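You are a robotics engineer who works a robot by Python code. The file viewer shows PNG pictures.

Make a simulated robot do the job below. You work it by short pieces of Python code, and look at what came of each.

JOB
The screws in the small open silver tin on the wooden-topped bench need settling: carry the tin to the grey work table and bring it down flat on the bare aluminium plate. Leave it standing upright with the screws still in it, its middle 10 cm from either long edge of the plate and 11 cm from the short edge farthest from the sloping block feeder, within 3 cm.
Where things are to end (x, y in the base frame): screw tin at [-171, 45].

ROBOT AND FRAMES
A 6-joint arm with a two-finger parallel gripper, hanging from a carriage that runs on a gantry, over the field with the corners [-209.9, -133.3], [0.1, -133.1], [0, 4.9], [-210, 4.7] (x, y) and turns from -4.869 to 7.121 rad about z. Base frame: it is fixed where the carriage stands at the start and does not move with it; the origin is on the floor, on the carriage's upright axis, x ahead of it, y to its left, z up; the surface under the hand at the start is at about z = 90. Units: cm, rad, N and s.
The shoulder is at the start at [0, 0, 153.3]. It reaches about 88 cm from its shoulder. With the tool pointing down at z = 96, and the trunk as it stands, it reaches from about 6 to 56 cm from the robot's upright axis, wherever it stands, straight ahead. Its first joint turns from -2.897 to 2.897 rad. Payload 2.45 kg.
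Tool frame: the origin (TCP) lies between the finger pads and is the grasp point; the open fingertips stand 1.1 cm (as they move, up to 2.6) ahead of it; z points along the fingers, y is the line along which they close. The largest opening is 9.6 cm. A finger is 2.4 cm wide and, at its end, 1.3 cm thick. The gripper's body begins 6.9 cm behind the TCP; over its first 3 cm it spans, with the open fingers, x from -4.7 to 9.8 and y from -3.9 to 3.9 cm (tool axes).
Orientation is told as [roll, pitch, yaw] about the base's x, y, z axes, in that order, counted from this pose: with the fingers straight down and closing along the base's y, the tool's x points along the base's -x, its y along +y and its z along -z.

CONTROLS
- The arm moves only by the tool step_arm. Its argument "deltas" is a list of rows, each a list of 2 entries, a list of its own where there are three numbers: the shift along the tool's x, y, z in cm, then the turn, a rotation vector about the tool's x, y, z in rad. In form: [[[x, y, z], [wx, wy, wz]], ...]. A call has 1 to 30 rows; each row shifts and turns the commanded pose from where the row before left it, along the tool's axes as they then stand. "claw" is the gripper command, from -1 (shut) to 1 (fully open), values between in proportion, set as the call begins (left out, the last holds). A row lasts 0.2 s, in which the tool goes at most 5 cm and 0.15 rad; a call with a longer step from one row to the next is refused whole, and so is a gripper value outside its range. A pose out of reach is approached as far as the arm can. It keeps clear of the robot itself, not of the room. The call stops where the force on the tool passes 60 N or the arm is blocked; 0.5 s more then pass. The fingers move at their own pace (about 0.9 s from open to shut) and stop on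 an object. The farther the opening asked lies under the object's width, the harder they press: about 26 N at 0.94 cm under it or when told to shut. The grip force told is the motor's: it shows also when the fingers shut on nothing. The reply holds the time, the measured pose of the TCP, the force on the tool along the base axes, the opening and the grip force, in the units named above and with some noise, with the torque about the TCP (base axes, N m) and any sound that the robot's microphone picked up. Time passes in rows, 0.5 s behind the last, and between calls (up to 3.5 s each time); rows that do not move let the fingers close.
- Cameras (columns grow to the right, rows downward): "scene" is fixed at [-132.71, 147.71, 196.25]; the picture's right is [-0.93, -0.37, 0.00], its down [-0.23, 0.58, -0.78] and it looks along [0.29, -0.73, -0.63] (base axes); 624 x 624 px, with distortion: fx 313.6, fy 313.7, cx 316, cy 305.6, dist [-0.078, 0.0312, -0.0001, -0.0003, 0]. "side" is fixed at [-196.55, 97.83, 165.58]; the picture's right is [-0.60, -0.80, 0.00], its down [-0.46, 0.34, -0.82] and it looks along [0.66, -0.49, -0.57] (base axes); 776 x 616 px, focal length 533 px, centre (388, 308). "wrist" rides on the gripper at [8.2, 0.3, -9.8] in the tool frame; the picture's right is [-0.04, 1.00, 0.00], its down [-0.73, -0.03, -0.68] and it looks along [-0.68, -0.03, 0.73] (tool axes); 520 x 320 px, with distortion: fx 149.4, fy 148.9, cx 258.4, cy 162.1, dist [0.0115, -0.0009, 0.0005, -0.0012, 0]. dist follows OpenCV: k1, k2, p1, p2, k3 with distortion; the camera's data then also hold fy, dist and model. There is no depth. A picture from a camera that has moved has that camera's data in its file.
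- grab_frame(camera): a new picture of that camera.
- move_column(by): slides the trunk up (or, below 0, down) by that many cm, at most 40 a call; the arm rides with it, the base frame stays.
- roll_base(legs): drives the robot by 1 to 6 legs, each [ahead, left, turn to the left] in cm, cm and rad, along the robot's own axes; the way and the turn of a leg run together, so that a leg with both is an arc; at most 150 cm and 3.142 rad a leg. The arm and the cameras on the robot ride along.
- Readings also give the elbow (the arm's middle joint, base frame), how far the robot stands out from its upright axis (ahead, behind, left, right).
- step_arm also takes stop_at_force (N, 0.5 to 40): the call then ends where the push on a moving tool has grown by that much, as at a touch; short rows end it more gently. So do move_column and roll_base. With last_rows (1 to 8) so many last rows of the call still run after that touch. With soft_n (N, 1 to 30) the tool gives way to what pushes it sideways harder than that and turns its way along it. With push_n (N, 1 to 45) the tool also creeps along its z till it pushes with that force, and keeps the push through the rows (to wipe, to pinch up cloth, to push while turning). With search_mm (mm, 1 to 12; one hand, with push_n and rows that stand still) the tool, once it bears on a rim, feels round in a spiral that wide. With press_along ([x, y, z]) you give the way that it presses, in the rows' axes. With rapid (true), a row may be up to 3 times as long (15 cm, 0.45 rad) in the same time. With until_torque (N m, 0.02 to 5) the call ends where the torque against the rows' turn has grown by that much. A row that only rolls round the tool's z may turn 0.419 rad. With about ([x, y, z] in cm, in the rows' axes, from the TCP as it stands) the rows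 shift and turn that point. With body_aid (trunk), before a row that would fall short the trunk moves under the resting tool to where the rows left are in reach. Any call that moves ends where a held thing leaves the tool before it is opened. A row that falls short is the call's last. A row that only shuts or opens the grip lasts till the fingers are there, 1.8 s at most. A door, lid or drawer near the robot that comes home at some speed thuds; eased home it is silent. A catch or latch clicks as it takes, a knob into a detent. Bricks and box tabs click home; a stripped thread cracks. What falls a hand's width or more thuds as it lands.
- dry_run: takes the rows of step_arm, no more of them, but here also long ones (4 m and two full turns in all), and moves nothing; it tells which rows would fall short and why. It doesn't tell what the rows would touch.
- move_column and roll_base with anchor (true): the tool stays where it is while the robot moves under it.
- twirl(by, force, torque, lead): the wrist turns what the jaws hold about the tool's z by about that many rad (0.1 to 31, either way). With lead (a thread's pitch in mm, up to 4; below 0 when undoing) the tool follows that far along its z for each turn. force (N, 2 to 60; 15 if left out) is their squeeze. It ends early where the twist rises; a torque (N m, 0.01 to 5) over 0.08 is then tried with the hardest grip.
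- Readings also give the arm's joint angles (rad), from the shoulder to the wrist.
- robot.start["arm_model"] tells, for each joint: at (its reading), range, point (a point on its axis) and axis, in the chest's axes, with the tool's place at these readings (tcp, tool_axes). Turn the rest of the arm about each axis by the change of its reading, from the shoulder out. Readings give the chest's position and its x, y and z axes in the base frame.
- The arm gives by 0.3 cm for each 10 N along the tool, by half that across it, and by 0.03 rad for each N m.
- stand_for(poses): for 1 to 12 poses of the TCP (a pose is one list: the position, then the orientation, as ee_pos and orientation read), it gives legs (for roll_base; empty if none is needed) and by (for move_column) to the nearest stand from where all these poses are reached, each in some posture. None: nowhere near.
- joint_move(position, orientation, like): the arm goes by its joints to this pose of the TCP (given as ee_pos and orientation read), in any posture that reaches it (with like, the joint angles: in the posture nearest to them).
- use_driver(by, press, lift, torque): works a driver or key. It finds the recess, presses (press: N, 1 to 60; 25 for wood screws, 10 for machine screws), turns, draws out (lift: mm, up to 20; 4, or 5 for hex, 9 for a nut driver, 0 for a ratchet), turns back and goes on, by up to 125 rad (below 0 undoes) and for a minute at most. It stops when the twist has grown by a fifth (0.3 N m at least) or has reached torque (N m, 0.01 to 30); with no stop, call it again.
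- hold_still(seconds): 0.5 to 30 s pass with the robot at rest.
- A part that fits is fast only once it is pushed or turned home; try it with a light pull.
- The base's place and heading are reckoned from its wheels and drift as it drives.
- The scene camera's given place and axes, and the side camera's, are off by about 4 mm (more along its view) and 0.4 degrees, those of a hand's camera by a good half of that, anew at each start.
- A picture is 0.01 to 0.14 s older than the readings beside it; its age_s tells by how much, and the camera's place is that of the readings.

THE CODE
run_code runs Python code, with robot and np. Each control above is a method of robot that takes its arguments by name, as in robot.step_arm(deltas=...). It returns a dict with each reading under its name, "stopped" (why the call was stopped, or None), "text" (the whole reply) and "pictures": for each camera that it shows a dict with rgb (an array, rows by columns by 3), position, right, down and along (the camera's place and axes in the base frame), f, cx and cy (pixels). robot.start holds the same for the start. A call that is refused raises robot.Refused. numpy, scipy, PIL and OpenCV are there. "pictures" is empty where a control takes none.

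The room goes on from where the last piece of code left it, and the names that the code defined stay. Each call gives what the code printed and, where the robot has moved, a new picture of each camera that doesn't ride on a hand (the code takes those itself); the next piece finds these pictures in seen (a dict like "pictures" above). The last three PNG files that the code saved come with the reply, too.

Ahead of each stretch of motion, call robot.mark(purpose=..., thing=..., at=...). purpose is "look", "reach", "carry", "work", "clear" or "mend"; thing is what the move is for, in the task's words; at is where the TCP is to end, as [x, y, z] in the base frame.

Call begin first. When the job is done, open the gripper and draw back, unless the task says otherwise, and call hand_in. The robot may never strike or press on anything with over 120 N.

Request:
begin()

```text
The code runs in /workdir/runs/start0.
time_s: 0.0
ee_pos: [45.35, -6.43, 108.63]
orientation: [0.001, 0.0, 0.0]
ft_force: [0.3, 0.2, 0.2]
wrist_torque: [0.02, -0.01, 0.01]
grip_width: 9.6
finger_force: 0.0
joint angles: [0.141, 0.379, 0.0, 1.609, 0.0, -1.988, -0.141]
elbow: [16.65, -2.26, 121.78]
trunk travel left (down, up): [-48.7, 11.5]
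robot x, y, heading: [0.19, 0.02, 0.002]
stands out: [50.0, 9.4, 13.8, 13.4]
chest position: [-0.03, 0.05, 153.34]
chest axes: [[1.0, 0.0, 0.0], [0.0, 1.0, 0.0], [0.0, 0.0, 1.0]]
at 0 s; pictures: scene, side
```

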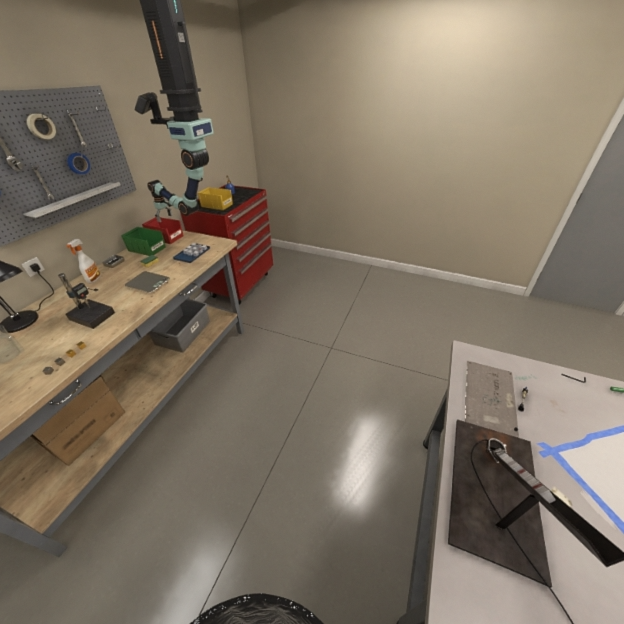

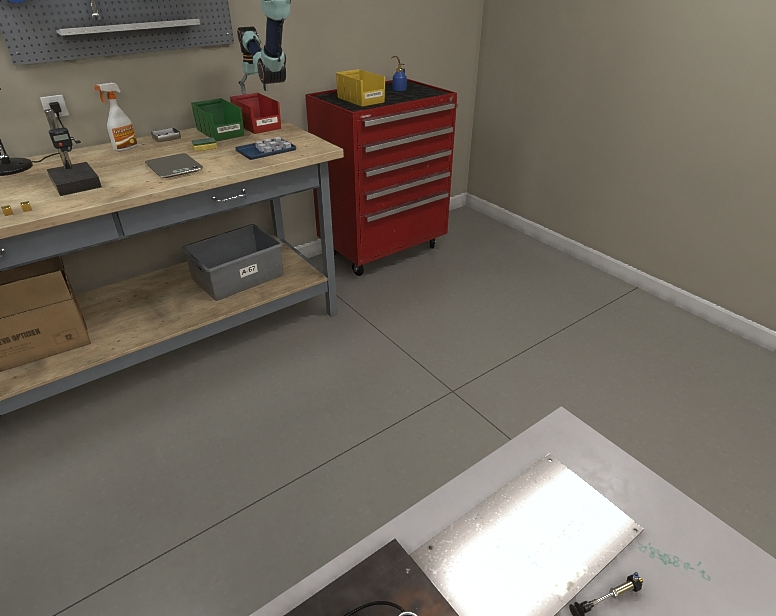

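```python
import cv2, json
from PIL import Image
print({k:(v if k not in('pictures',) else list(v.keys())) for k,v in robot.start.items()})
P={}
for c in ['scene','side','wrist']:
    r=robot.grab_frame(camera=c)
    P[c]=r['pictures'][c]
    print(c,{k:v for k,v in P[c].items() if k!='rgb'})
def crop(p,box,s,name):
    im=Image.fromarray(p['rgb']).crop(box); im=im.resize((im.width*s,im.height*s),Image.BICUBIC); im.save(name)
crop(P['side'],(110,70,310,200),5,'a.png')
crop(P['scene'],(80,170,240,300),6,'b.png')
crop(P['wrist'],(0,0,520,320),2,'c.png')
```

```text
{'stopped': None, 'text': 'time_s: 0.0\nee_pos: [45.35, -6.43, 108.63]\norientation: [0.001, 0.0, 0.0]\nft_force: [0.3, 0.2, 0.2]\nwrist_torque: [0.02, -0.01, 0.01]\ngrip_width: 9.6\nfinger_force: 0.0\njoint angles: [0.141, 0.379, 0.0, 1.609, 0.0, -1.988, -0.141]\nelbow: [16.65, -2.26, 121.78]\ntrunk travel left (down, up): [-48.7, 11.5]\nrobot x, y, heading: [0.19, 0.02, 0.002]\nstands out: [50.0, 9.4, 13.8, 13.4]\nchest position: [-0.03, 0.05, 153.34]\nchest axes: [[1.0, 0.0, 0.0], [0.0, 1.0, 0.0], [0.0, 0.0, 1.0]]', 'time_s': 0.0, 'ee_pos': [45.35, -6.43, 108.63], 'orientation': [0.001, 0.0, 0.0], 'ft_force': [0.3, 0.2, 0.2], 'wrist_torque': [0.02, -0.01, 0.01], 'grip_width': 9.6, 'finger_force': 0.0, 'joint angles': [0.141, 0.379, 0.0, 1.609, 0.0, -1.988, -0.141], 'elbow': [16.65, -2.26, 121.78], 'trunk travel left (down, up)': [-48.7, 11.5], 'robot x, y, heading': [0.19, 0.02, 0.002], 'stands out': [50.0, 9.4, 13.8, 13.4], 'chest position': [-0.03, 0.05, 153.34], 'chest axes': [[1.0, 0.0, 0.0], [0.0, 1.0, 0.0], [0.0, 0.0, 1.0]], 'pictures': ['scene', 'wrist', 'side'], 'arm_model': {'at': [0.1419, 0.37943, 0.0, 1.60867, 0.0, -1.9881, -0.1419], 'range': [[-2.86234, 2.86234], [-1.15192, 2.16421], [0.0, 0.0],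 [0.03491, 2.56563], [-2.86234, 2.86234], [-2.00713, 0.95993], [-3.00197, 3.00197]], 'point': [[0.0, 0.0, 10.09], [0.0, 0.0, 0.0], [3.89, -0.56, -9.86], [16.33, -2.33, -31.53], [26.6, -3.8, -30.92], [45.31, -6.47, -22.54], [45.31, -6.47, -29.54]], 'axis': [[0.0, 0.0, -1.0], [-0.1414, -0.99, 0.0], [0.0, 0.0, 0.0], [-0.1414, -0.99, 0.0], [0.905, -0.1292, 0.4053], [-0.1414, -0.99, 0.0], [0.0, 0.0, -1.0]], 'slides': [False, False, False, False, False, False, False], 'tcp': [45.31, -6.47, -44.7], 'tool_axes': [[-1.0, 0.0, 0.0], [0.0, 1.0, 0.0], [0.0, 0.0, -1.0]]}}
scene {'position': array([-132.71,  147.71,  196.25]), 'right': array([-0.9303, -0.3667,  0.    ]), 'down': array([-0.2298,  0.5829, -0.7793]), 'along': array([ 0.2858, -0.7251, -0.6266]), 'f': 313.6, 'cx': 316.0, 'cy': 305.6, 'fy': 313.7, 'dist': array([-0.078 ,  0.0312, -0.0001, -0.0003,  0.    ]), 'model': 'radial', 'age_s': 0.09}
side {'position': array([-196.55,   97.83,  165.58]), 'right': array([-0.5956, -0.8033,  0.    ]), 'down': array([-0.4583,  0.3398, -0.8213]), 'along': array([ 0.6597, -0.4891, -0.5705]), 'f': 532.8, 'cx': 388.0, 'cy': 308.0, 'age_s': 0.095}
wrist {'position': array([ 37.14,  -6.13, 118.3 ]), 'right': array([4.040e-02, 9.992e-01, 8.000e-04]), 'down': array([ 0.7335, -0.0302,  0.679 ]), 'along': array([ 0.6785, -0.0269, -0.7342]), 'f': 149.4, 'cx': 258.4, 'cy': 162.1, 'fy': 148.9, 'dist': array([ 0.0115, -0.0009,  0.0005, -0.0012,  0.    ]), 'model': 'radial', 'age_s': 0.068}
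at 0 s; pictures: a.png, b.png, c.png
```

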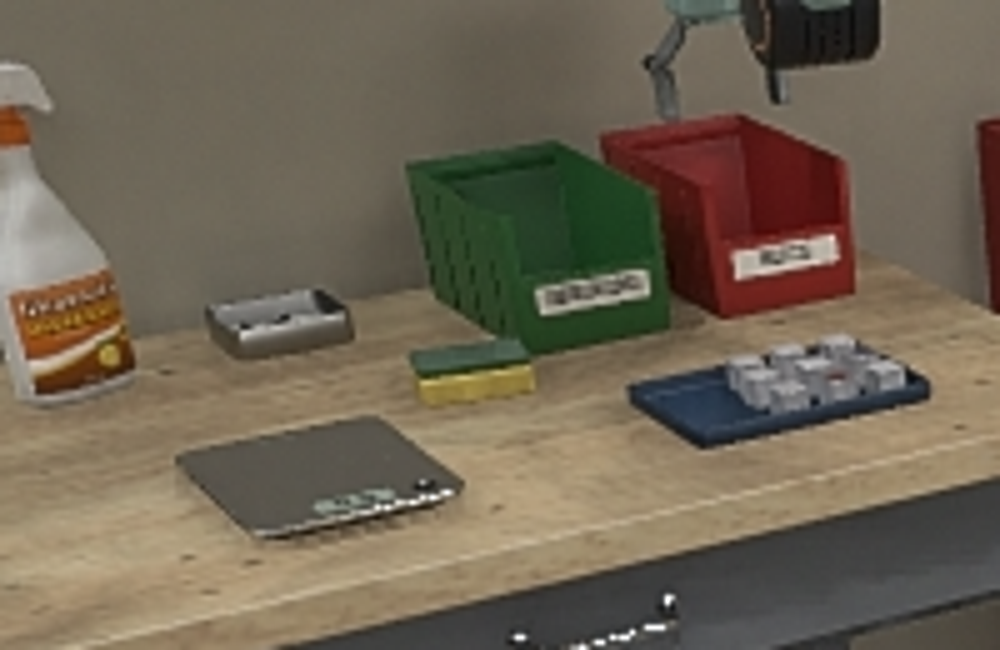

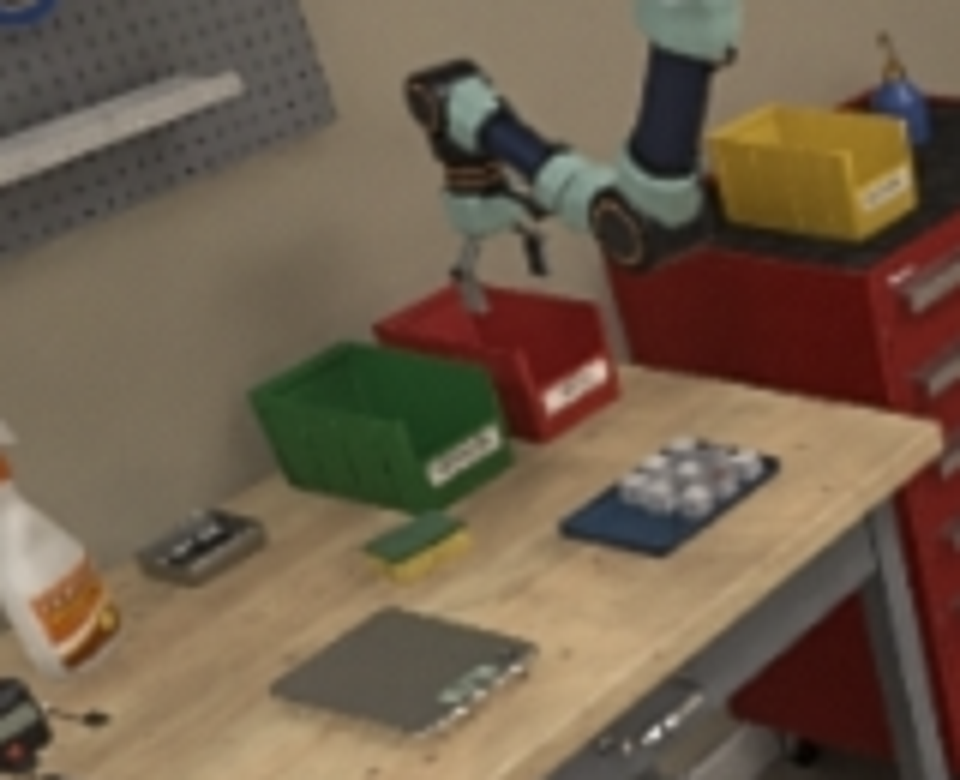

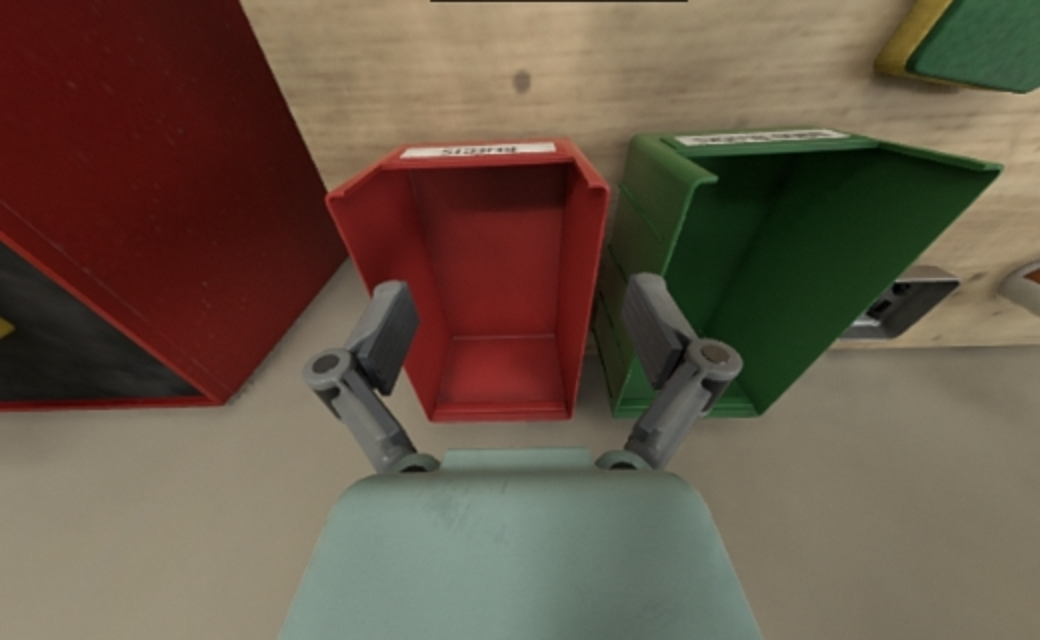

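```python
def ray(p,u,v):
    K=np.array([[p['f'],0,p['cx']],[0,p.get('fy',p['f']),p['cy']],[0,0,1.]])
    d=np.array(p.get('dist',np.zeros(5)),float)
    x,y=cv2.undistortPointsIter(np.array([[[u,v]]],float),K,d,None,None,(3,100,1e-9))[0,0]
    r=x*np.array(p['right'])+y*np.array(p['down'])+np.array(p['along'])
    return np.array(p['position'],float),r/np.linalg.norm(r)
def onz(p,u,v,z):
    o,r=ray(p,u,v); return o+r*(z-o[2])/r[2]
def proj(p,X):
    X=np.atleast_2d(X).astype(float)-np.array(p['position'])
    R=np.array([p['right'],p['down'],p['along']])
    K=np.array([[p['f'],0,p['cx']],[0,p.get('fy',p['f']),p['cy']],[0,0,1.]])
    return cv2.projectPoints(X@R.T,np.zeros(3),np.zeros(3),K,np.array(p.get('dist',np.zeros(5)),float))[0][:,0]
def tri(obs):
    A=np.zeros((3,3));b=np.zeros(3);rs=[]
    for p,u,v in obs:
        o,r=ray(p,u,v);M=np.eye(3)-np.outer(r,r);A+=M;b+=M@o;rs.append((o,M))
    X=np.linalg.solve(A,b);return X.round(2),[round(float(np.linalg.norm(M@(X-o))),2) for o,M in rs]
def avg(c,n=8):
    fs=[robot.grab_frame(camera=c)['pictures'][c] for i in range(n)]
    p=dict(fs[-1]);p['rgb']=np.mean([f['rgb'].astype(float) for f in fs],0).round().astype(np.uint8);return p
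for c in P: P[c]=avg(c)
P0=dict(P)
crop(P['side'],(140,115,190,150),20,'a.png')
crop(P['scene'],(95,245,135,275),24,'b.png')
crop(P['wrist'],(400,110,520,200),8,'c.png')
print(tri([(P['side'],165.5,133),(P['scene'],113,260.5)]))
```

```text
(array([54.4 , 34.91, 94.4 ]), [0.1, 0.1])
at 0 s; pictures: a.png, b.png, c.png
```

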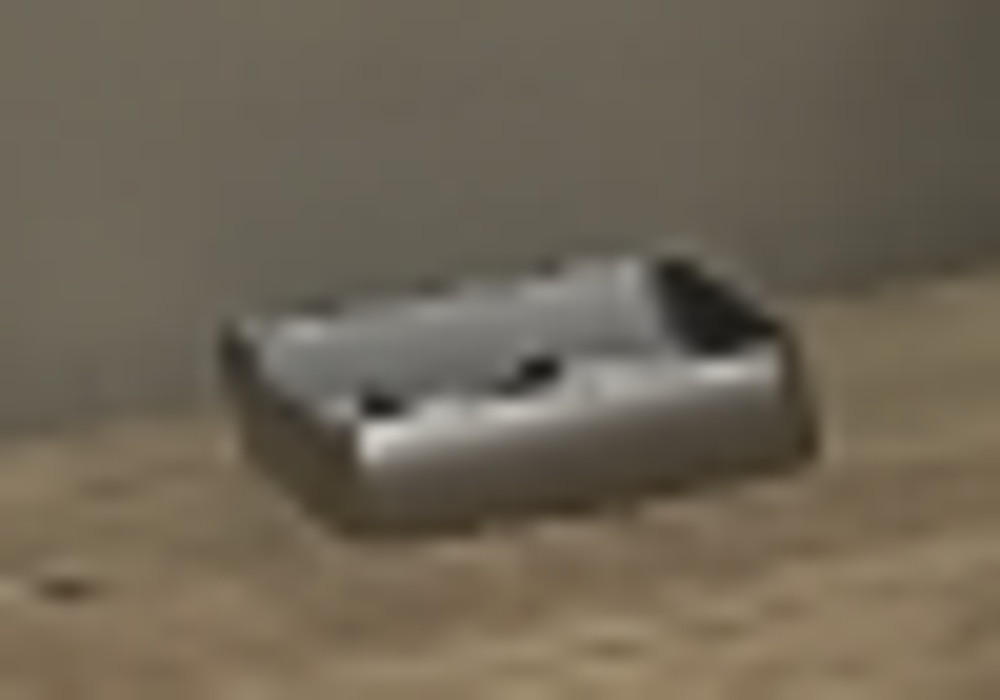

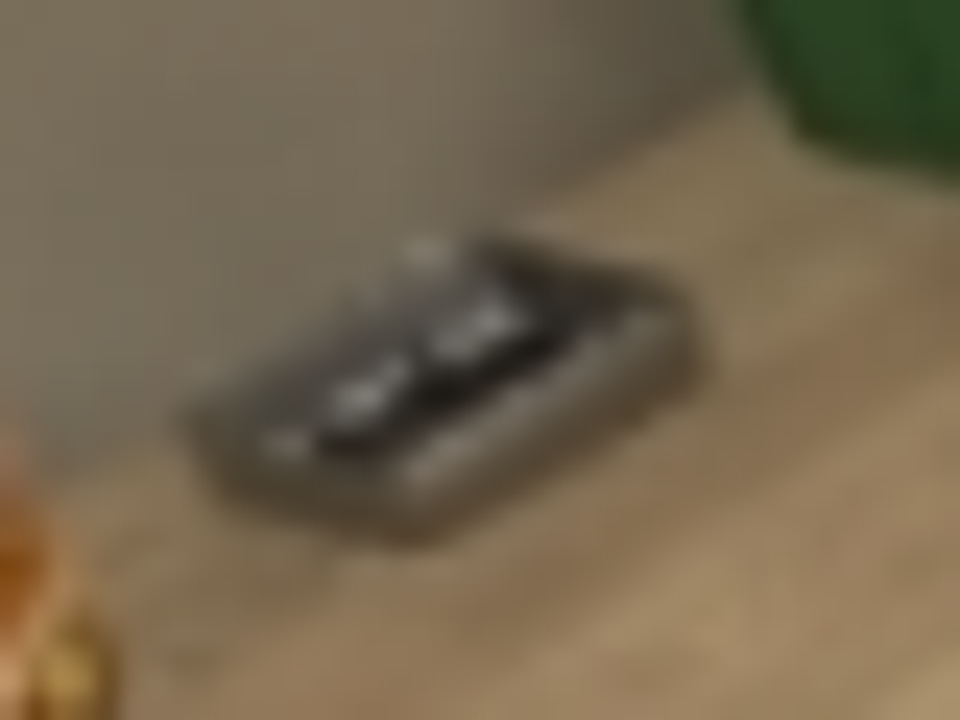

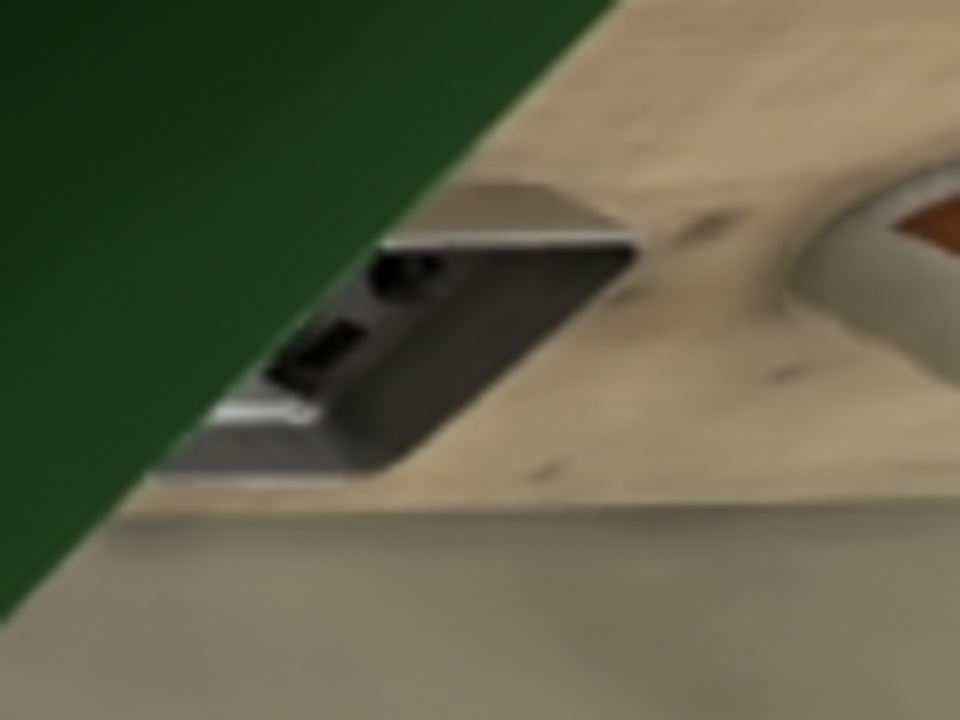

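```python
crop(P['side'],(360,400,776,616),3,'a.png')
crop(P['scene'],(440,330,560,470),7,'b.png')
crop(P['scene'],(400,320,624,624),3,'c.png')
```

```text
at 0 s; pictures: a.png, b.png, c.png
```

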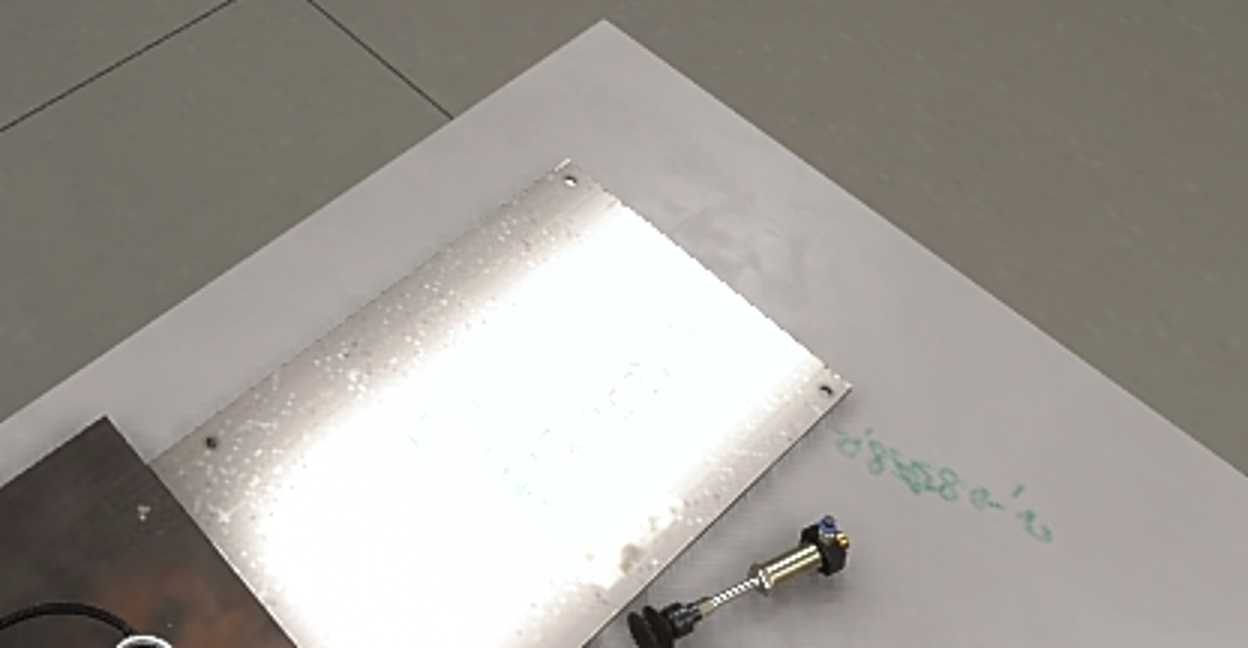

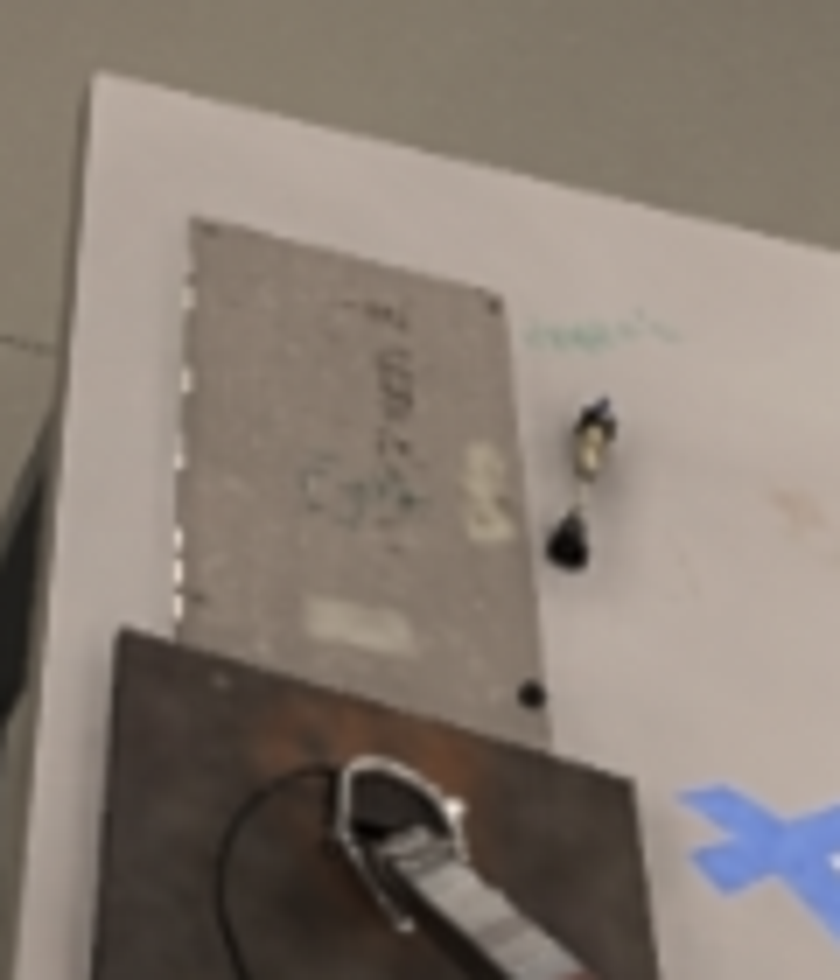

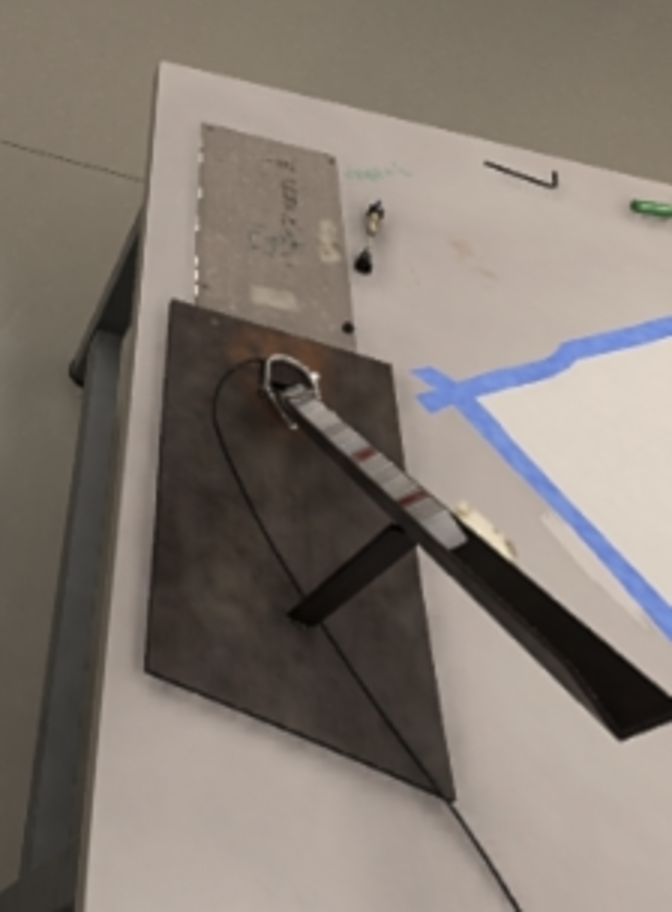

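```python
def cp(box,s,u,v): return (box[0]+u/s-0.5, box[1]+v/s-0.5)
sd=lambda u,v:(P0['side'],*cp((360,400),3,u,v)); sc=lambda u,v:(P0['scene'],*cp((440,330),7,u,v))
print('table corner',tri([sd(604,19),sc(95,71)]))
print('plate c1',tri([sd(567,159),sc(191,216)]))
print('plate c2',tri([sd(852,386),sc(505,293)]))
print('hole1',tri([sd(570,180),sc(210,231)]))
print('hole2',tri([sd(826,389),sc(494,304)]))
print('hole3',tri([sd(211,442),sc(197,598)]))
print('dark corner',tri([sd(106,416),sc(121,628)]))
sd=lambda u,v:(P0['side'],*cp((140,115),20,u,v)); sc=lambda u,v:(P0['scene'],*cp((95,245),24,u,v)); wr=lambda u,v:(P0['wrist'],*cp((400,110),8,u,v))
print('tin front +y top',tri([sd(360,425),sc(400,475),wr(642,240)]))
print('tin back +y top',tri([sd(225,320),sc(180,405),wr(375,478)]))
print('tin front -y top',tri([sd(790,335),sc(680,290)]))
print('tin back -y top',tri([sd(660,250),sc(470,235)]))
print('tin front +y bot',tri([sd(360,540),sc(410,550),wr(530,182)]))
for z in (92.5,93,93.5):
    print(z,[onz(*o,z).round(1) for o in (sd(360,425),sd(225,320),sd(790,335),sd(660,250))])
    print(z,[onz(*o,z).round(1) for o in (sc(400,475),sc(180,405),sc(680,290),sc(470,235))])
    print(z,[onz(*o,z).round(1) for o in (wr(642,240),wr(375,478),wr(380,240),wr(150,478))])
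print('bench back edge',onz(*wr(120,515),90),onz(*wr(950,497),90))
print('bottle',onz(*wr(790,285),90))
sd=lambda u,v:(P0['side'],*cp((110,70),5,u,v)); sc=lambda u,v:(P0['scene'],*cp((80,170),6,u,v)); wr=lambda u,v:(P0['wrist'],*cp((0,0),2,u,v))
print('green back +y top',tri([sd(407,163),sc(250,393),wr(762,414)]))
print('green front +y top',tri([sd(508,215),sc(402,415),wr(1002,168)]))
print('bottle top',tri([(P0['side'],107,84),(P0['scene'],75,240)]))
print('bottle base',tri([(P0['side'],124,149),(P0['scene'],93,279)]))
print('shelf end',tri([(P0['side'],199,21),(P0['scene'],120,184)]),tri([(P0['side'],57,31),(P0['scene'],25,214)]))
crop(P['side'],(0,0,330,200),3,'a.png')
crop(P['scene'],(0,0,260,340),3,'b.png')
```

```text
table corner (array([-155.69,   24.25,   88.93]), [0.4, 0.4])
plate c1 (array([-162.23,   36.16,   89.37]), [0.23, 0.23])
plate c2 (array([-181.1 ,   36.53,   90.01]), [0.28, 0.28])
hole1 (array([-163.39,   37.3 ,   89.51]), [0.3, 0.3])
hole2 (array([-180.37,   37.72,   89.98]), [0.3, 0.3])
hole3 (array([-163.27,   65.13,   89.08]), [0.11, 0.11])
dark corner (array([-159.21,   68.82,   89.55]), [0.04, 0.04])
tin front +y top (array([55.74, 37.41, 92.94]), [0.94, 1.07, 0.4])
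tin back +y top (array([64.11, 37.52, 93.28]), [1.18, 1.11, 0.38])
tin front -y top (array([50.44, 29.97, 95.33]), [0.2, 0.2])
tin back -y top (array([58.23, 30.21, 95.53]), [0.31, 0.31])
tin front +y bot (array([56.04, 37.79, 90.37]), [1.07, 0.9, 0.36])
92.5 [array([58.8, 37.6, 92.5]), array([68.7, 37.6, 92.5]), array([59.8, 27.5, 92.5]), array([68.3, 27.7, 92.5])]
92.5 [array([55.1, 36.7, 92.5]), array([64.3, 36.2, 92.5]), array([55.9, 26.4, 92.5]), array([64.5, 26.2, 92.5])]
92.5 [array([56.5, 38.2, 92.5]), array([65.2, 38.6, 92.5]), array([56.2, 31.7, 92.5]), array([64.9, 31.8, 92.5])]
93 [array([57., 38., 93.]), array([66.9, 38. , 93. ]), array([58., 28., 93.]), array([66.5, 28.2, 93. ])]
93 [array([54.2, 37.2, 93. ]), array([63.4, 36.7, 93. ]), array([55. , 26.9, 93. ]), array([63.5, 26.8, 93. ])]
93 [array([56.1, 37.4, 93. ]), array([64.7, 37.7, 93. ]), array([55.9, 31. , 93. ]), array([64.4, 31.1, 93. ])]
93.5 [array([55.3, 38.4, 93.5]), array([65.1, 38.4, 93.5]), array([56.3, 28.5, 93.5]), array([64.6, 28.7, 93.5])]
93.5 [array([53.3, 37.8, 93.5]), array([62.4, 37.3, 93.5]), array([54.1, 27.5, 93.5]), array([62.6, 27.4, 93.5])]
93.5 [array([55.8, 36.5, 93.5]), array([64.1, 36.8, 93.5]), array([55.5, 30.2, 93.5]), array([63.9, 30.4, 93.5])]
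bench back edge [69.4725384 35.7372883 90.       ] [69.57395906 62.45866364 90.        ]
bottle [60.18321522 48.15879142 90.        ]
green back +y top (array([ 64.19,  16.96, 102.75]), [1.14, 0.96, 0.37])
green front +y top (array([ 41.8 ,  16.03, 103.03]), [1.09, 1.24, 0.43])
bottle top (array([ 49.61,  53.57, 118.52]), [0.55, 0.55])
bottle base (array([51.17, 53.87, 92.13]), [0.48, 0.48])
shelf end (array([ 51.83,  11.79, 137.13]), [0.02, 0.02]) (array([ 60.85,  63.9 , 136.58]), [0.16, 0.16])
at 0 s; pictures: a.png, b.png
```

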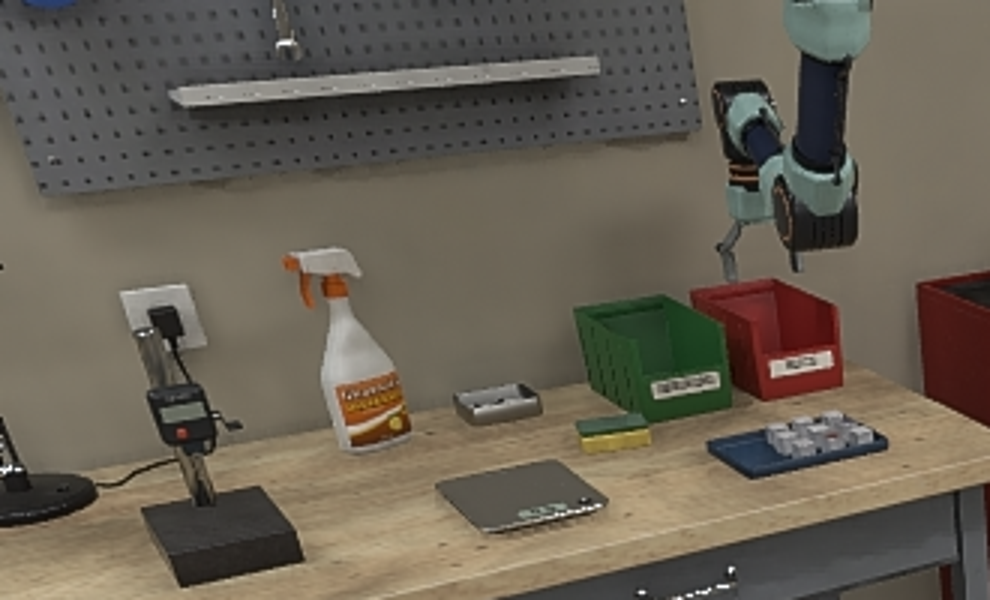

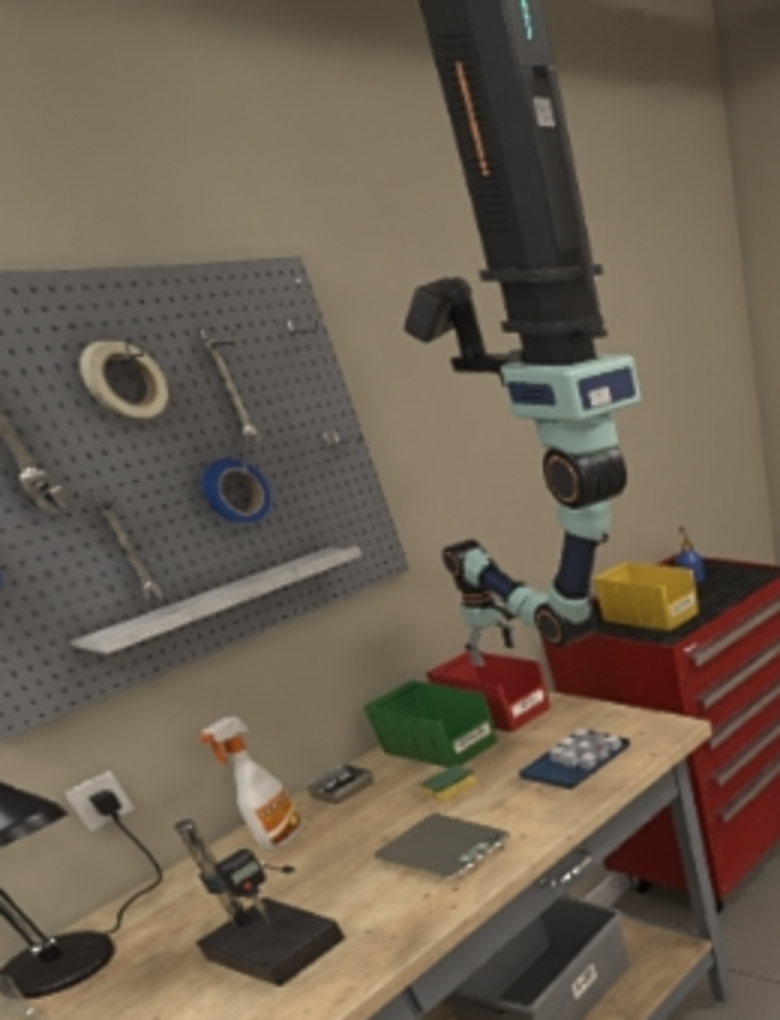

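```python
from scipy.spatial.transform import Rotation as Rot, Slerp
from scipy.optimize import least_squares
AM=robot.start['arm_model']; R0=np.diag([-1.,1,-1])
def Rof(o): return Rot.from_euler('xyz',o).as_matrix()@R0
def Oof(R): return Rot.from_matrix(R@R0).as_euler('xyz')
def fk(q):
    R=np.eye(3);t=np.zeros(3);pts=[]
    for i in range(7):
        p=np.array(AM['point'][i]);a=np.array(AM['axis'][i]);pts.append(R@p+t)
        if np.linalg.norm(a)<.5: continue
        Ri=Rot.from_rotvec(a/np.linalg.norm(a)*(q[i]-AM['at'][i])).as_matrix()
        t=R@(p-Ri@p)+t;R=R@Ri
    return R@np.array(AM['tcp'])+t,R@np.array(AM['tool_axes']).T,np.array(pts)
idx=[0,1,3,4,5,6]
def ik(pos,R,chest,head=0,q0=None):
    H=Rot.from_euler('z',head).as_matrix();p=H.T@(np.array(pos)-chest);Rl=H.T@R
    q0=np.array(AM['at'] if q0 is None else q0,float)
    def f(x):
        q=np.zeros(7);q[idx]=x;a,b,_=fk(q);return np.r_[a-p,20*Rot.from_matrix(b@Rl.T).as_rotvec()]
    s=least_squares(f,q0[idx]);q=np.zeros(7);q[idx]=s.x
    return q,np.linalg.norm(s.fun),fk(q)[2]@H.T+chest
def Rg(lean,yaw=0):
    a=np.radians(lean);R=np.array([[0,np.cos(a),np.sin(a)],[1,0,0],[0,np.sin(a),-np.cos(a)]]).T
    return Rot.from_euler('z',yaw).as_matrix()@R
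np.set_printoptions(suppress=True,precision=3,linewidth=160)
for lean in (15,20,25,30):
  for zc in (124,127,130,133):
    q,e,pts=ik([60,32.5,92],Rg(lean),np.array([0,4.7,zc]))
    print(lean,zc,q.round(2),round(e,2),'elbow',pts[3].round(1),'fore',pts[4].round(1),'wrist',pts[5].round(1))
for lean in (0,20,25):
    print(robot.stand_for(poses=[[60,32.5,92,*Oof(Rg(lean))]])['text'])
print(robot.stand_for(poses=[[-171,46,92,*Oof(Rg(22,np.pi/2))]])['text'])
# shelf if wall at 70..72
for X in (60,62,64,66,70):
    out=[]
    for p,u,v in [(P0['side'],199.5,22),(P0['scene'],120,184),(P0['side'],61,33),(P0['scene'],35,216),(P0['side'],56,31),(P0['scene'],24,214),(P0['side'],233,43),(P0['scene'],135.5,189.5)]:
        o,r=ray(p,u,v);out.append((o+r*(X-o[0])/r[0]).round(1)[1:])
    print(X,out)
```

```text
15 124 [-0.35  1.11  0.    0.64  0.25 -1.65  1.96] 0.0 elbow [ 31.3  16.2 111.6] fore [ 40.9  19.7 109.7] wrist [ 60.   26.8 113.4]
15 127 [-0.35  1.11  0.    0.54  0.25 -1.56  1.93] 0.0 elbow [ 31.3  16.2 114.5] fore [ 40.7  19.7 111.7] wrist [ 60.   26.8 113.4]
15 130 [-0.35  1.15  0.    0.36  0.25 -1.42  1.9 ] 0.0 elbow [ 31.7  16.4 118.9] fore [ 40.6  19.6 114.6] wrist [ 60.   26.8 113.4]
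15 133 [-0.35  1.17  0.    0.22  0.25 -1.29  1.87] 0.46 elbow [ 31.9  16.5 122.5] fore [ 40.3  19.5 117.2] wrist [ 59.4  26.6 113.5]
20 124 [-0.33  1.07  0.    0.71  0.33 -1.66  1.94] 0.0 elbow [ 31.1  15.2 110.2] fore [ 40.8  18.5 108.6] wrist [ 60.   24.9 112.8]
20 127 [-0.33  1.06  0.    0.62  0.33 -1.57  1.91] 0.0 elbow [ 31.   15.1 112.9] fore [ 40.5  18.4 110.4] wrist [ 60.   24.9 112.8]
20 130 [-0.33  1.08  0.    0.49  0.33 -1.46  1.88] 0.0 elbow [ 31.2  15.2 116.5] fore [ 40.4  18.3 112.8] wrist [ 60.   24.9 112.8]
20 133 [-0.33  1.16  0.    0.22  0.34 -1.28  1.81] 0.17 elbow [ 32.1  15.5 122.2] fore [ 40.5  18.4 116.8] wrist [ 59.8  24.9 112.9]
25 124 [-0.3   1.03  0.    0.75  0.42 -1.65  1.93] 0.0 elbow [ 30.9  14.2 109.1] fore [ 40.7  17.2 107.6] wrist [ 60.   23.1 112.1]
25 127 [-0.3   1.03  0.    0.68  0.42 -1.57  1.9 ] 0.0 elbow [ 30.7  14.1 111.7] fore [ 40.4  17.1 109.4] wrist [ 60.   23.1 112.1]
25 130 [-0.3   1.03  0.    0.56  0.42 -1.47  1.85] 0.0 elbow [ 30.9  14.2 115. ] fore [ 40.2  17.1 111.6] wrist [ 60.   23.1 112.1]
25 133 [-0.3   1.11  0.    0.3   0.43 -1.3   1.77] 0.0 elbow [ 31.9  14.5 120.6] fore [ 40.5  17.1 115.4] wrist [ 60.   23.1 112.1]
30 124 [-0.27  1.    0.    0.79  0.5  -1.63  1.91] 0.0 elbow [ 30.7  13.2 108.1] fore [ 40.6  16.  106.7] wrist [ 60.   21.4 111.2]
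30 127 [-0.27  0.99  0.    0.71  0.5  -1.55  1.87] 0.0 elbow [ 30.5  13.2 110.8] fore [ 40.3  15.9 108.4] wrist [ 60.   21.4 111.2]
30 130 [-0.27  1.    0.    0.6   0.51 -1.46  1.82] 0.0 elbow [ 30.6  13.2 114. ] fore [ 40.1  15.9 110.6] wrist [ 60.   21.4 111.2]
30 133 [-0.27  1.06  0.    0.38  0.52 -1.32  1.74] 0.0 elbow [ 31.4  13.5 118.8] fore [ 40.3  15.9 113.9] wrist [ 60.   21.4 111.2]
legs: None
by: None
legs: None
by: None
legs: [[0.0, 4.57, 0.0]]
by: -40.0
legs: [[-119.97, 4.47, 0.0]]
by: -40.0
60 [array([  8.8, 135.8]), array([  5.8, 134.5]), array([ 63. , 135.8]), array([ 60.6, 134.5]), array([ 64.4, 136.6]), array([ 64.6, 137.1]), array([ -4.8, 126.4]), array([ -4.2, 127.7])]
62 [array([  8.1, 135.6]), array([  4.3, 133.9]), array([ 62.7, 135.5]), array([ 59.6, 133.9]), array([ 64.2, 136.3]), array([ 63.7, 136.5]), array([ -5.6, 126.1]), array([ -5.8, 127. ])]
64 [array([  7.4, 135.3]), array([  2.8, 133.2]), array([ 62.4, 135.3]), array([ 58.7, 133.2]), array([ 63.9, 136.1]), array([ 62.9, 135.9]), array([ -6.4, 125.8]), array([ -7.4, 126.3])]
66 [array([  6.7, 135.1]), array([  1.3, 132.6]), array([ 62.2, 135.1]), array([ 57.8, 132.6]), array([ 63.7, 135.9]), array([ 62. , 135.3]), array([ -7.2, 125.5]), array([ -9. , 125.6])]
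70 [array([  5.4, 134.6]), array([ -1.6, 131.3]), array([ 61.6, 134.6]), array([ 56. , 131.3]), array([ 63.1, 135.4]), array([ 60.3, 134.1]), array([ -8.8, 124.9]), array([-12.1, 124.2])]
at 0 s; pictures: scene, side
```

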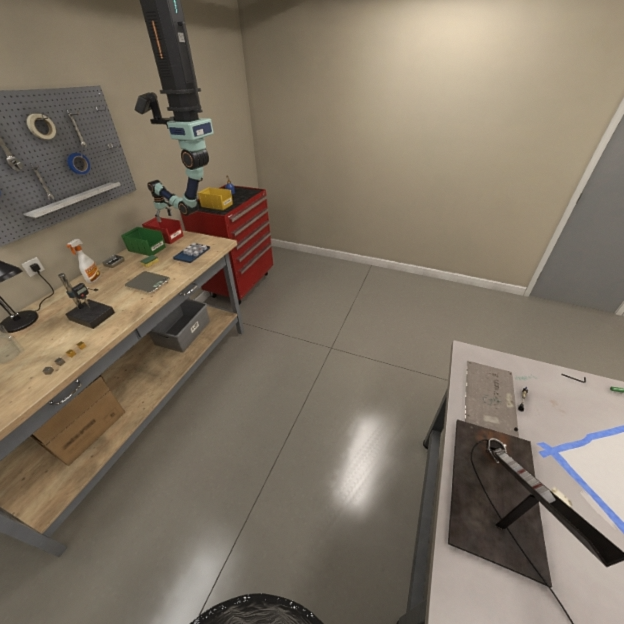

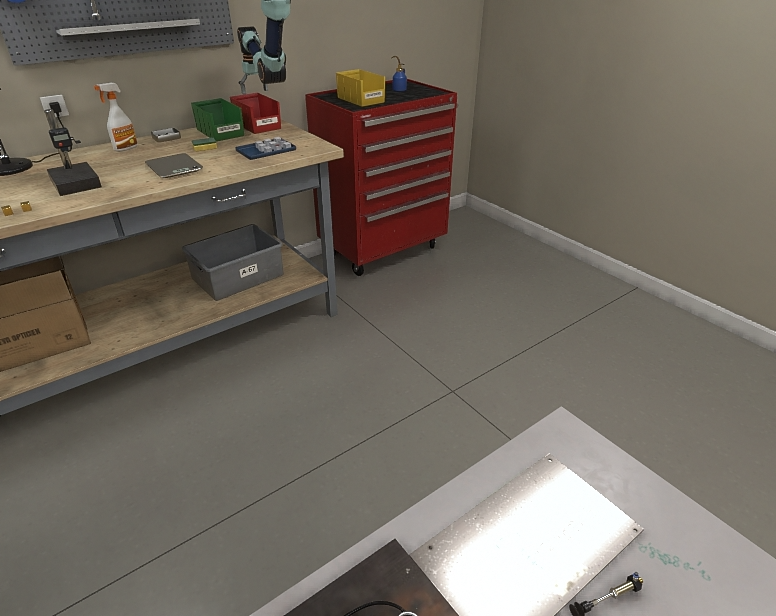

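```python
def rows_from(poses,p0,Ra):
    rows=[];p=np.array(p0,float);R=Ra
    for pn,Rn in poses:
        rows.append([(R.T@(np.array(pn)-p)).tolist(),Rot.from_matrix(R.T@Rn).as_rotvec().tolist()]);p=np.array(pn,float);R=Rn
    return rows
S=robot.start
p0=np.array(S['ee_pos']);Rs=Rof(S['orientation'])
for lean in (15,20,25,30):
  for zc in (122,126,129,132):
    r=robot.dry_run(deltas=rows_from([(np.array([60,32.5-4.6,92+153.3-zc]),Rg(lean))],p0,Rs))
    print(lean,zc,r['text'])
print(r.keys())
```

```text
15 122 would fall short: row 1 (row 1: joint 5 at its end (1 is at the shoulder); short by 37.4 cm and 1.484 rad; another posture of the arm reaches the last pose; with body_aid the robot looks for a place from which the rows are in reach)
15 126 would fall short: row 1 (row 1: joint 5 at its end (1 is at the shoulder); short by 34.1 cm and 1.396 rad; another posture of the arm reaches the last pose; with body_aid the robot looks for a place from which the rows are in reach)
15 129 every row is in reach
15 132 would fall short: row 1 (row 1: the arm is stretched; short by 0.4 cm and 0.017 rad; the last pose is in reach with the trunk moved by -5.0 cm; with body_aid the robot looks for a place from which the rows are in reach)
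20 122 would fall short: row 1 (row 1: joint 5 at its end (1 is at the shoulder); short by 37.7 cm and 1.501 rad; another posture of the arm reaches the last pose; with body_aid the robot looks for a place from which the rows are in reach)
20 126 would fall short: row 1 (row 1: joint 5 at its end (1 is at the shoulder); short by 35.3 cm and 1.449 rad; another posture of the arm reaches the last pose; with body_aid the robot looks for a place from which the rows are in reach)
20 129 every row is in reach
20 132 every row is in reach
25 122 would fall short: row 1 (row 1: joint 5 at its end (1 is at the shoulder); short by 37.7 cm and 1.518 rad; another posture of the arm reaches the last pose; with body_aid the robot looks for a place from which the rows are in reach)
25 126 would fall short: row 1 (row 1: joint 5 at its end (1 is at the shoulder); short by 35.3 cm and 1.466 rad; another posture of the arm reaches the last pose; with body_aid the robot looks for a place from which the rows are in reach)
25 129 would fall short: row 1 (row 1: joint 5 at its end (1 is at the shoulder); short by 33.5 cm and 1.431 rad; another posture of the arm reaches the last pose; with body_aid the robot looks for a place from which the rows are in reach)
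25 132 every row is in reach
30 122 would fall short: row 1 (row 1: joint 5 at its end (1 is at the shoulder); short by 37.7 cm and 1.536 rad; another posture of the arm reaches the last pose; with body_aid the robot looks for a place from which the rows are in reach)
30 126 would fall short: row 1 (row 1: joint 5 at its end (1 is at the shoulder); short by 36.3 cm and 1.536 rad; another posture of the arm reaches the last pose; with body_aid the robot looks for a place from which the rows are in reach)
30 129 would fall short: row 1 (row 1: joint 5 at its end (1 is at the shoulder); short by 34.6 cm and 1.501 rad; another posture of the arm reaches the last pose; with body_aid the robot looks for a place from which the rows are in reach)
30 132 every row is in reach
dict_keys(['stopped', 'text', 'every row is in reach', 'pictures'])
at 0 s; pictures: scene, side
```

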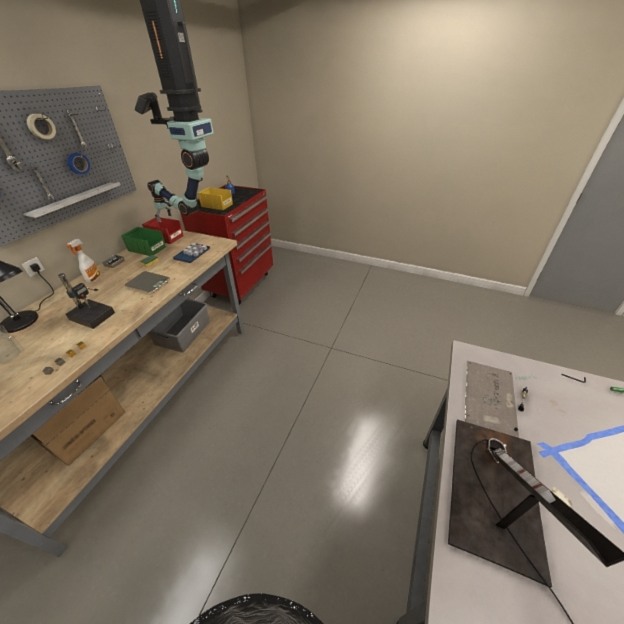

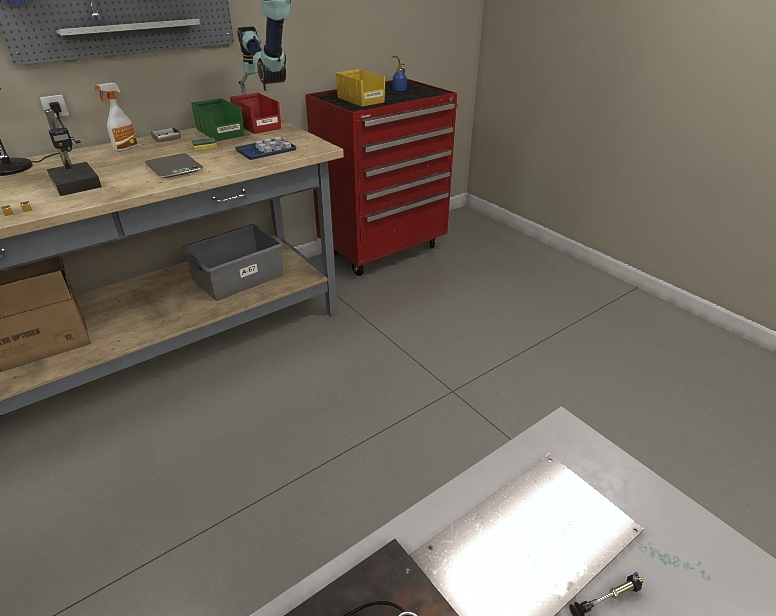

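```python
def path(pa,Ra,pb,Rb,n,ctrl=None,ease=True):
    sl=Slerp([0,1],Rot.from_matrix([Ra,Rb]));out=[]
    pa=np.array(pa,float);pb=np.array(pb,float)
    for i in range(1,n+1):
        t=i/n
        if ease: t=0.5*t+0.5*(3*t*t-2*t**3)
        p=pa+(pb-pa)*t if ctrl is None else (1-t)**2*pa+2*t*(1-t)*np.array(ctrl)+t*t*pb
        out.append((p,sl(min(t,1)).as_matrix()))
    return out
def cur(r): return np.array(r['ee_pos']),Rof(r['orientation'])
tgt=np.array([53.5,32.0,104.0])
pa=p0+[0,4.57,0]
pp=path(pa,Rs,tgt,Rg(20),15,ctrl=[51,26,109.3]);q=None
ok=True
for p,R in pp:
    q,e,pts=ik(p,R,np.array([0,4.6,153.3]),q0=q);print(p.round(1),q.round(2),round(e,2),pts[5].round(1))
    ok&=(e<0.05 and q[5]>-2.0)
d=robot.dry_run(deltas=rows_from(pp,pa,Rs));print(d['text'])
if ok and 'every row' in d['text']:
    robot.mark(purpose='reach',thing='screw tin',at=tgt.tolist())
    r=robot.roll_base(legs=[[0,4.57,0]]);print(r['text'])
    p,R=cur(r)
    r=robot.step_arm(deltas=rows_from(path(p,R,tgt,Rg(20),15,ctrl=[51,26,109.3]),p,R),claw=1);print(r['text'])
    W1=avg('wrist',4);crop(W1,(0,0,520,320),2,'c.png')
```

```text
[ 45.8   0.3 108.7] [ 0.1   0.39  0.    1.59  0.01 -1.99 -0.03] 0.0 [ 46.    0.  130.8]
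[ 46.4   3.  108.7] [ 0.05  0.41  0.    1.56  0.03 -2.    0.11] 0.0 [ 46.9   2.4 130.8]
[ 47.    6.1 108.7] [-0.01  0.44  0.    1.52  0.05 -1.99  0.27] 0.0 [ 47.8   5.1 130.8]
[ 47.7   9.4 108.6] [-0.07  0.47  0.    1.47  0.08 -1.98  0.44] 0.0 [ 48.8   7.8 130.7]
[ 48.4  12.7 108.5] [-0.12  0.5   0.    1.4   0.11 -1.95  0.62] 0.0 [ 49.7  10.6 130.5]
[ 49.2  16.  108.3] [-0.17  0.54  0.    1.33  0.15 -1.91  0.8 ] 0.0 [ 50.6  13.2 130.2]
[ 49.9  19.1 108. ] [-0.21  0.57  0.    1.26  0.18 -1.86  0.97] 0.0 [ 51.5  15.6 129.8]
[ 50.5  21.9 107.6] [-0.25  0.61  0.    1.18  0.21 -1.8   1.14] 0.0 [ 52.1  17.7 129.3]
[ 51.2  24.4 107.1] [-0.28  0.64  0.    1.1   0.24 -1.74  1.29] 0.0 [ 52.7  19.5 128.7]
[ 51.7  26.5 106.6] [-0.3   0.67  0.    1.02  0.26 -1.67  1.43] 0.0 [ 53.1  21.  128. ]
[ 52.2  28.3 106.1] [-0.32  0.7   0.    0.95  0.28 -1.61  1.55] 0.0 [ 53.3  22.2 127.3]
[ 52.7  29.7 105.5] [-0.33  0.72  0.    0.89  0.3  -1.55  1.66] 0.0 [ 53.5  23.1 126.6]
[ 53.   30.7 104.9] [-0.34  0.73  0.    0.84  0.31 -1.49  1.76] 0.0 [ 53.5  23.7 125.9]
[ 53.3  31.5 104.4] [-0.35  0.75  0.    0.8   0.32 -1.44  1.83] 0.0 [ 53.5  24.1 125.3]
[ 53.5  32.  104. ] [-0.35  0.75  0.    0.77  0.33 -1.4   1.89] 0.0 [ 53.5  24.4 124.8]
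every row is in reach
time_s: 1.1
ee_pos: [45.37, -1.98, 108.45]
orientation: [0.001, 0.0, 0.0]
ft_force: [-0.2, -0.1, -0.2]
wrist_torque: [0.02, 0.0, 0.02]
grip_width: 9.6
finger_force: 0.1
joint angles: [0.141, 0.379, 0.0, 1.609, 0.0, -1.988, -0.141]
elbow: [16.35, 2.06, 121.75]
trunk travel left (down, up): [-48.7, 11.5]
robot x, y, heading: [-0.19, 4.42, 0.002]
stands out: [50.0, 9.4, 13.8, 13.4]
chest position: [-0.04, 4.56, 153.28]
chest axes: [[1.0, 0.0, 0.0], [0.0, 1.0, 0.0], [0.0, 0.0, 1.0]]
time_s: 4.5
ee_pos: [53.51, 31.93, 104.04]
orientation: [0.003, 0.348, -1.571]
ft_force: [-0.1, -0.2, 0.6]
wrist_torque: [0.0, 0.0, 0.02]
grip_width: 9.6
finger_force: 0.1
joint angles: [-0.356, 0.756, 0.0, 0.768, 0.328, -1.405, 1.892]
elbow: [25.06, 13.75, 129.91]
joints allow a turn about the tool's z of: [1.047, -4.887]
trunk travel left (down, up): [-48.7, 11.5]
robot x, y, heading: [-0.19, 4.44, 0.002]
stands out: [60.5, 9.5, 33.9, 9.4]
chest position: [-0.04, 4.58, 153.28]
chest axes: [[1.0, 0.0, 0.0], [0.0, 1.0, 0.0], [0.0, 0.0, 1.0]]
at 5 s; pictures: scene, side, c.png
```

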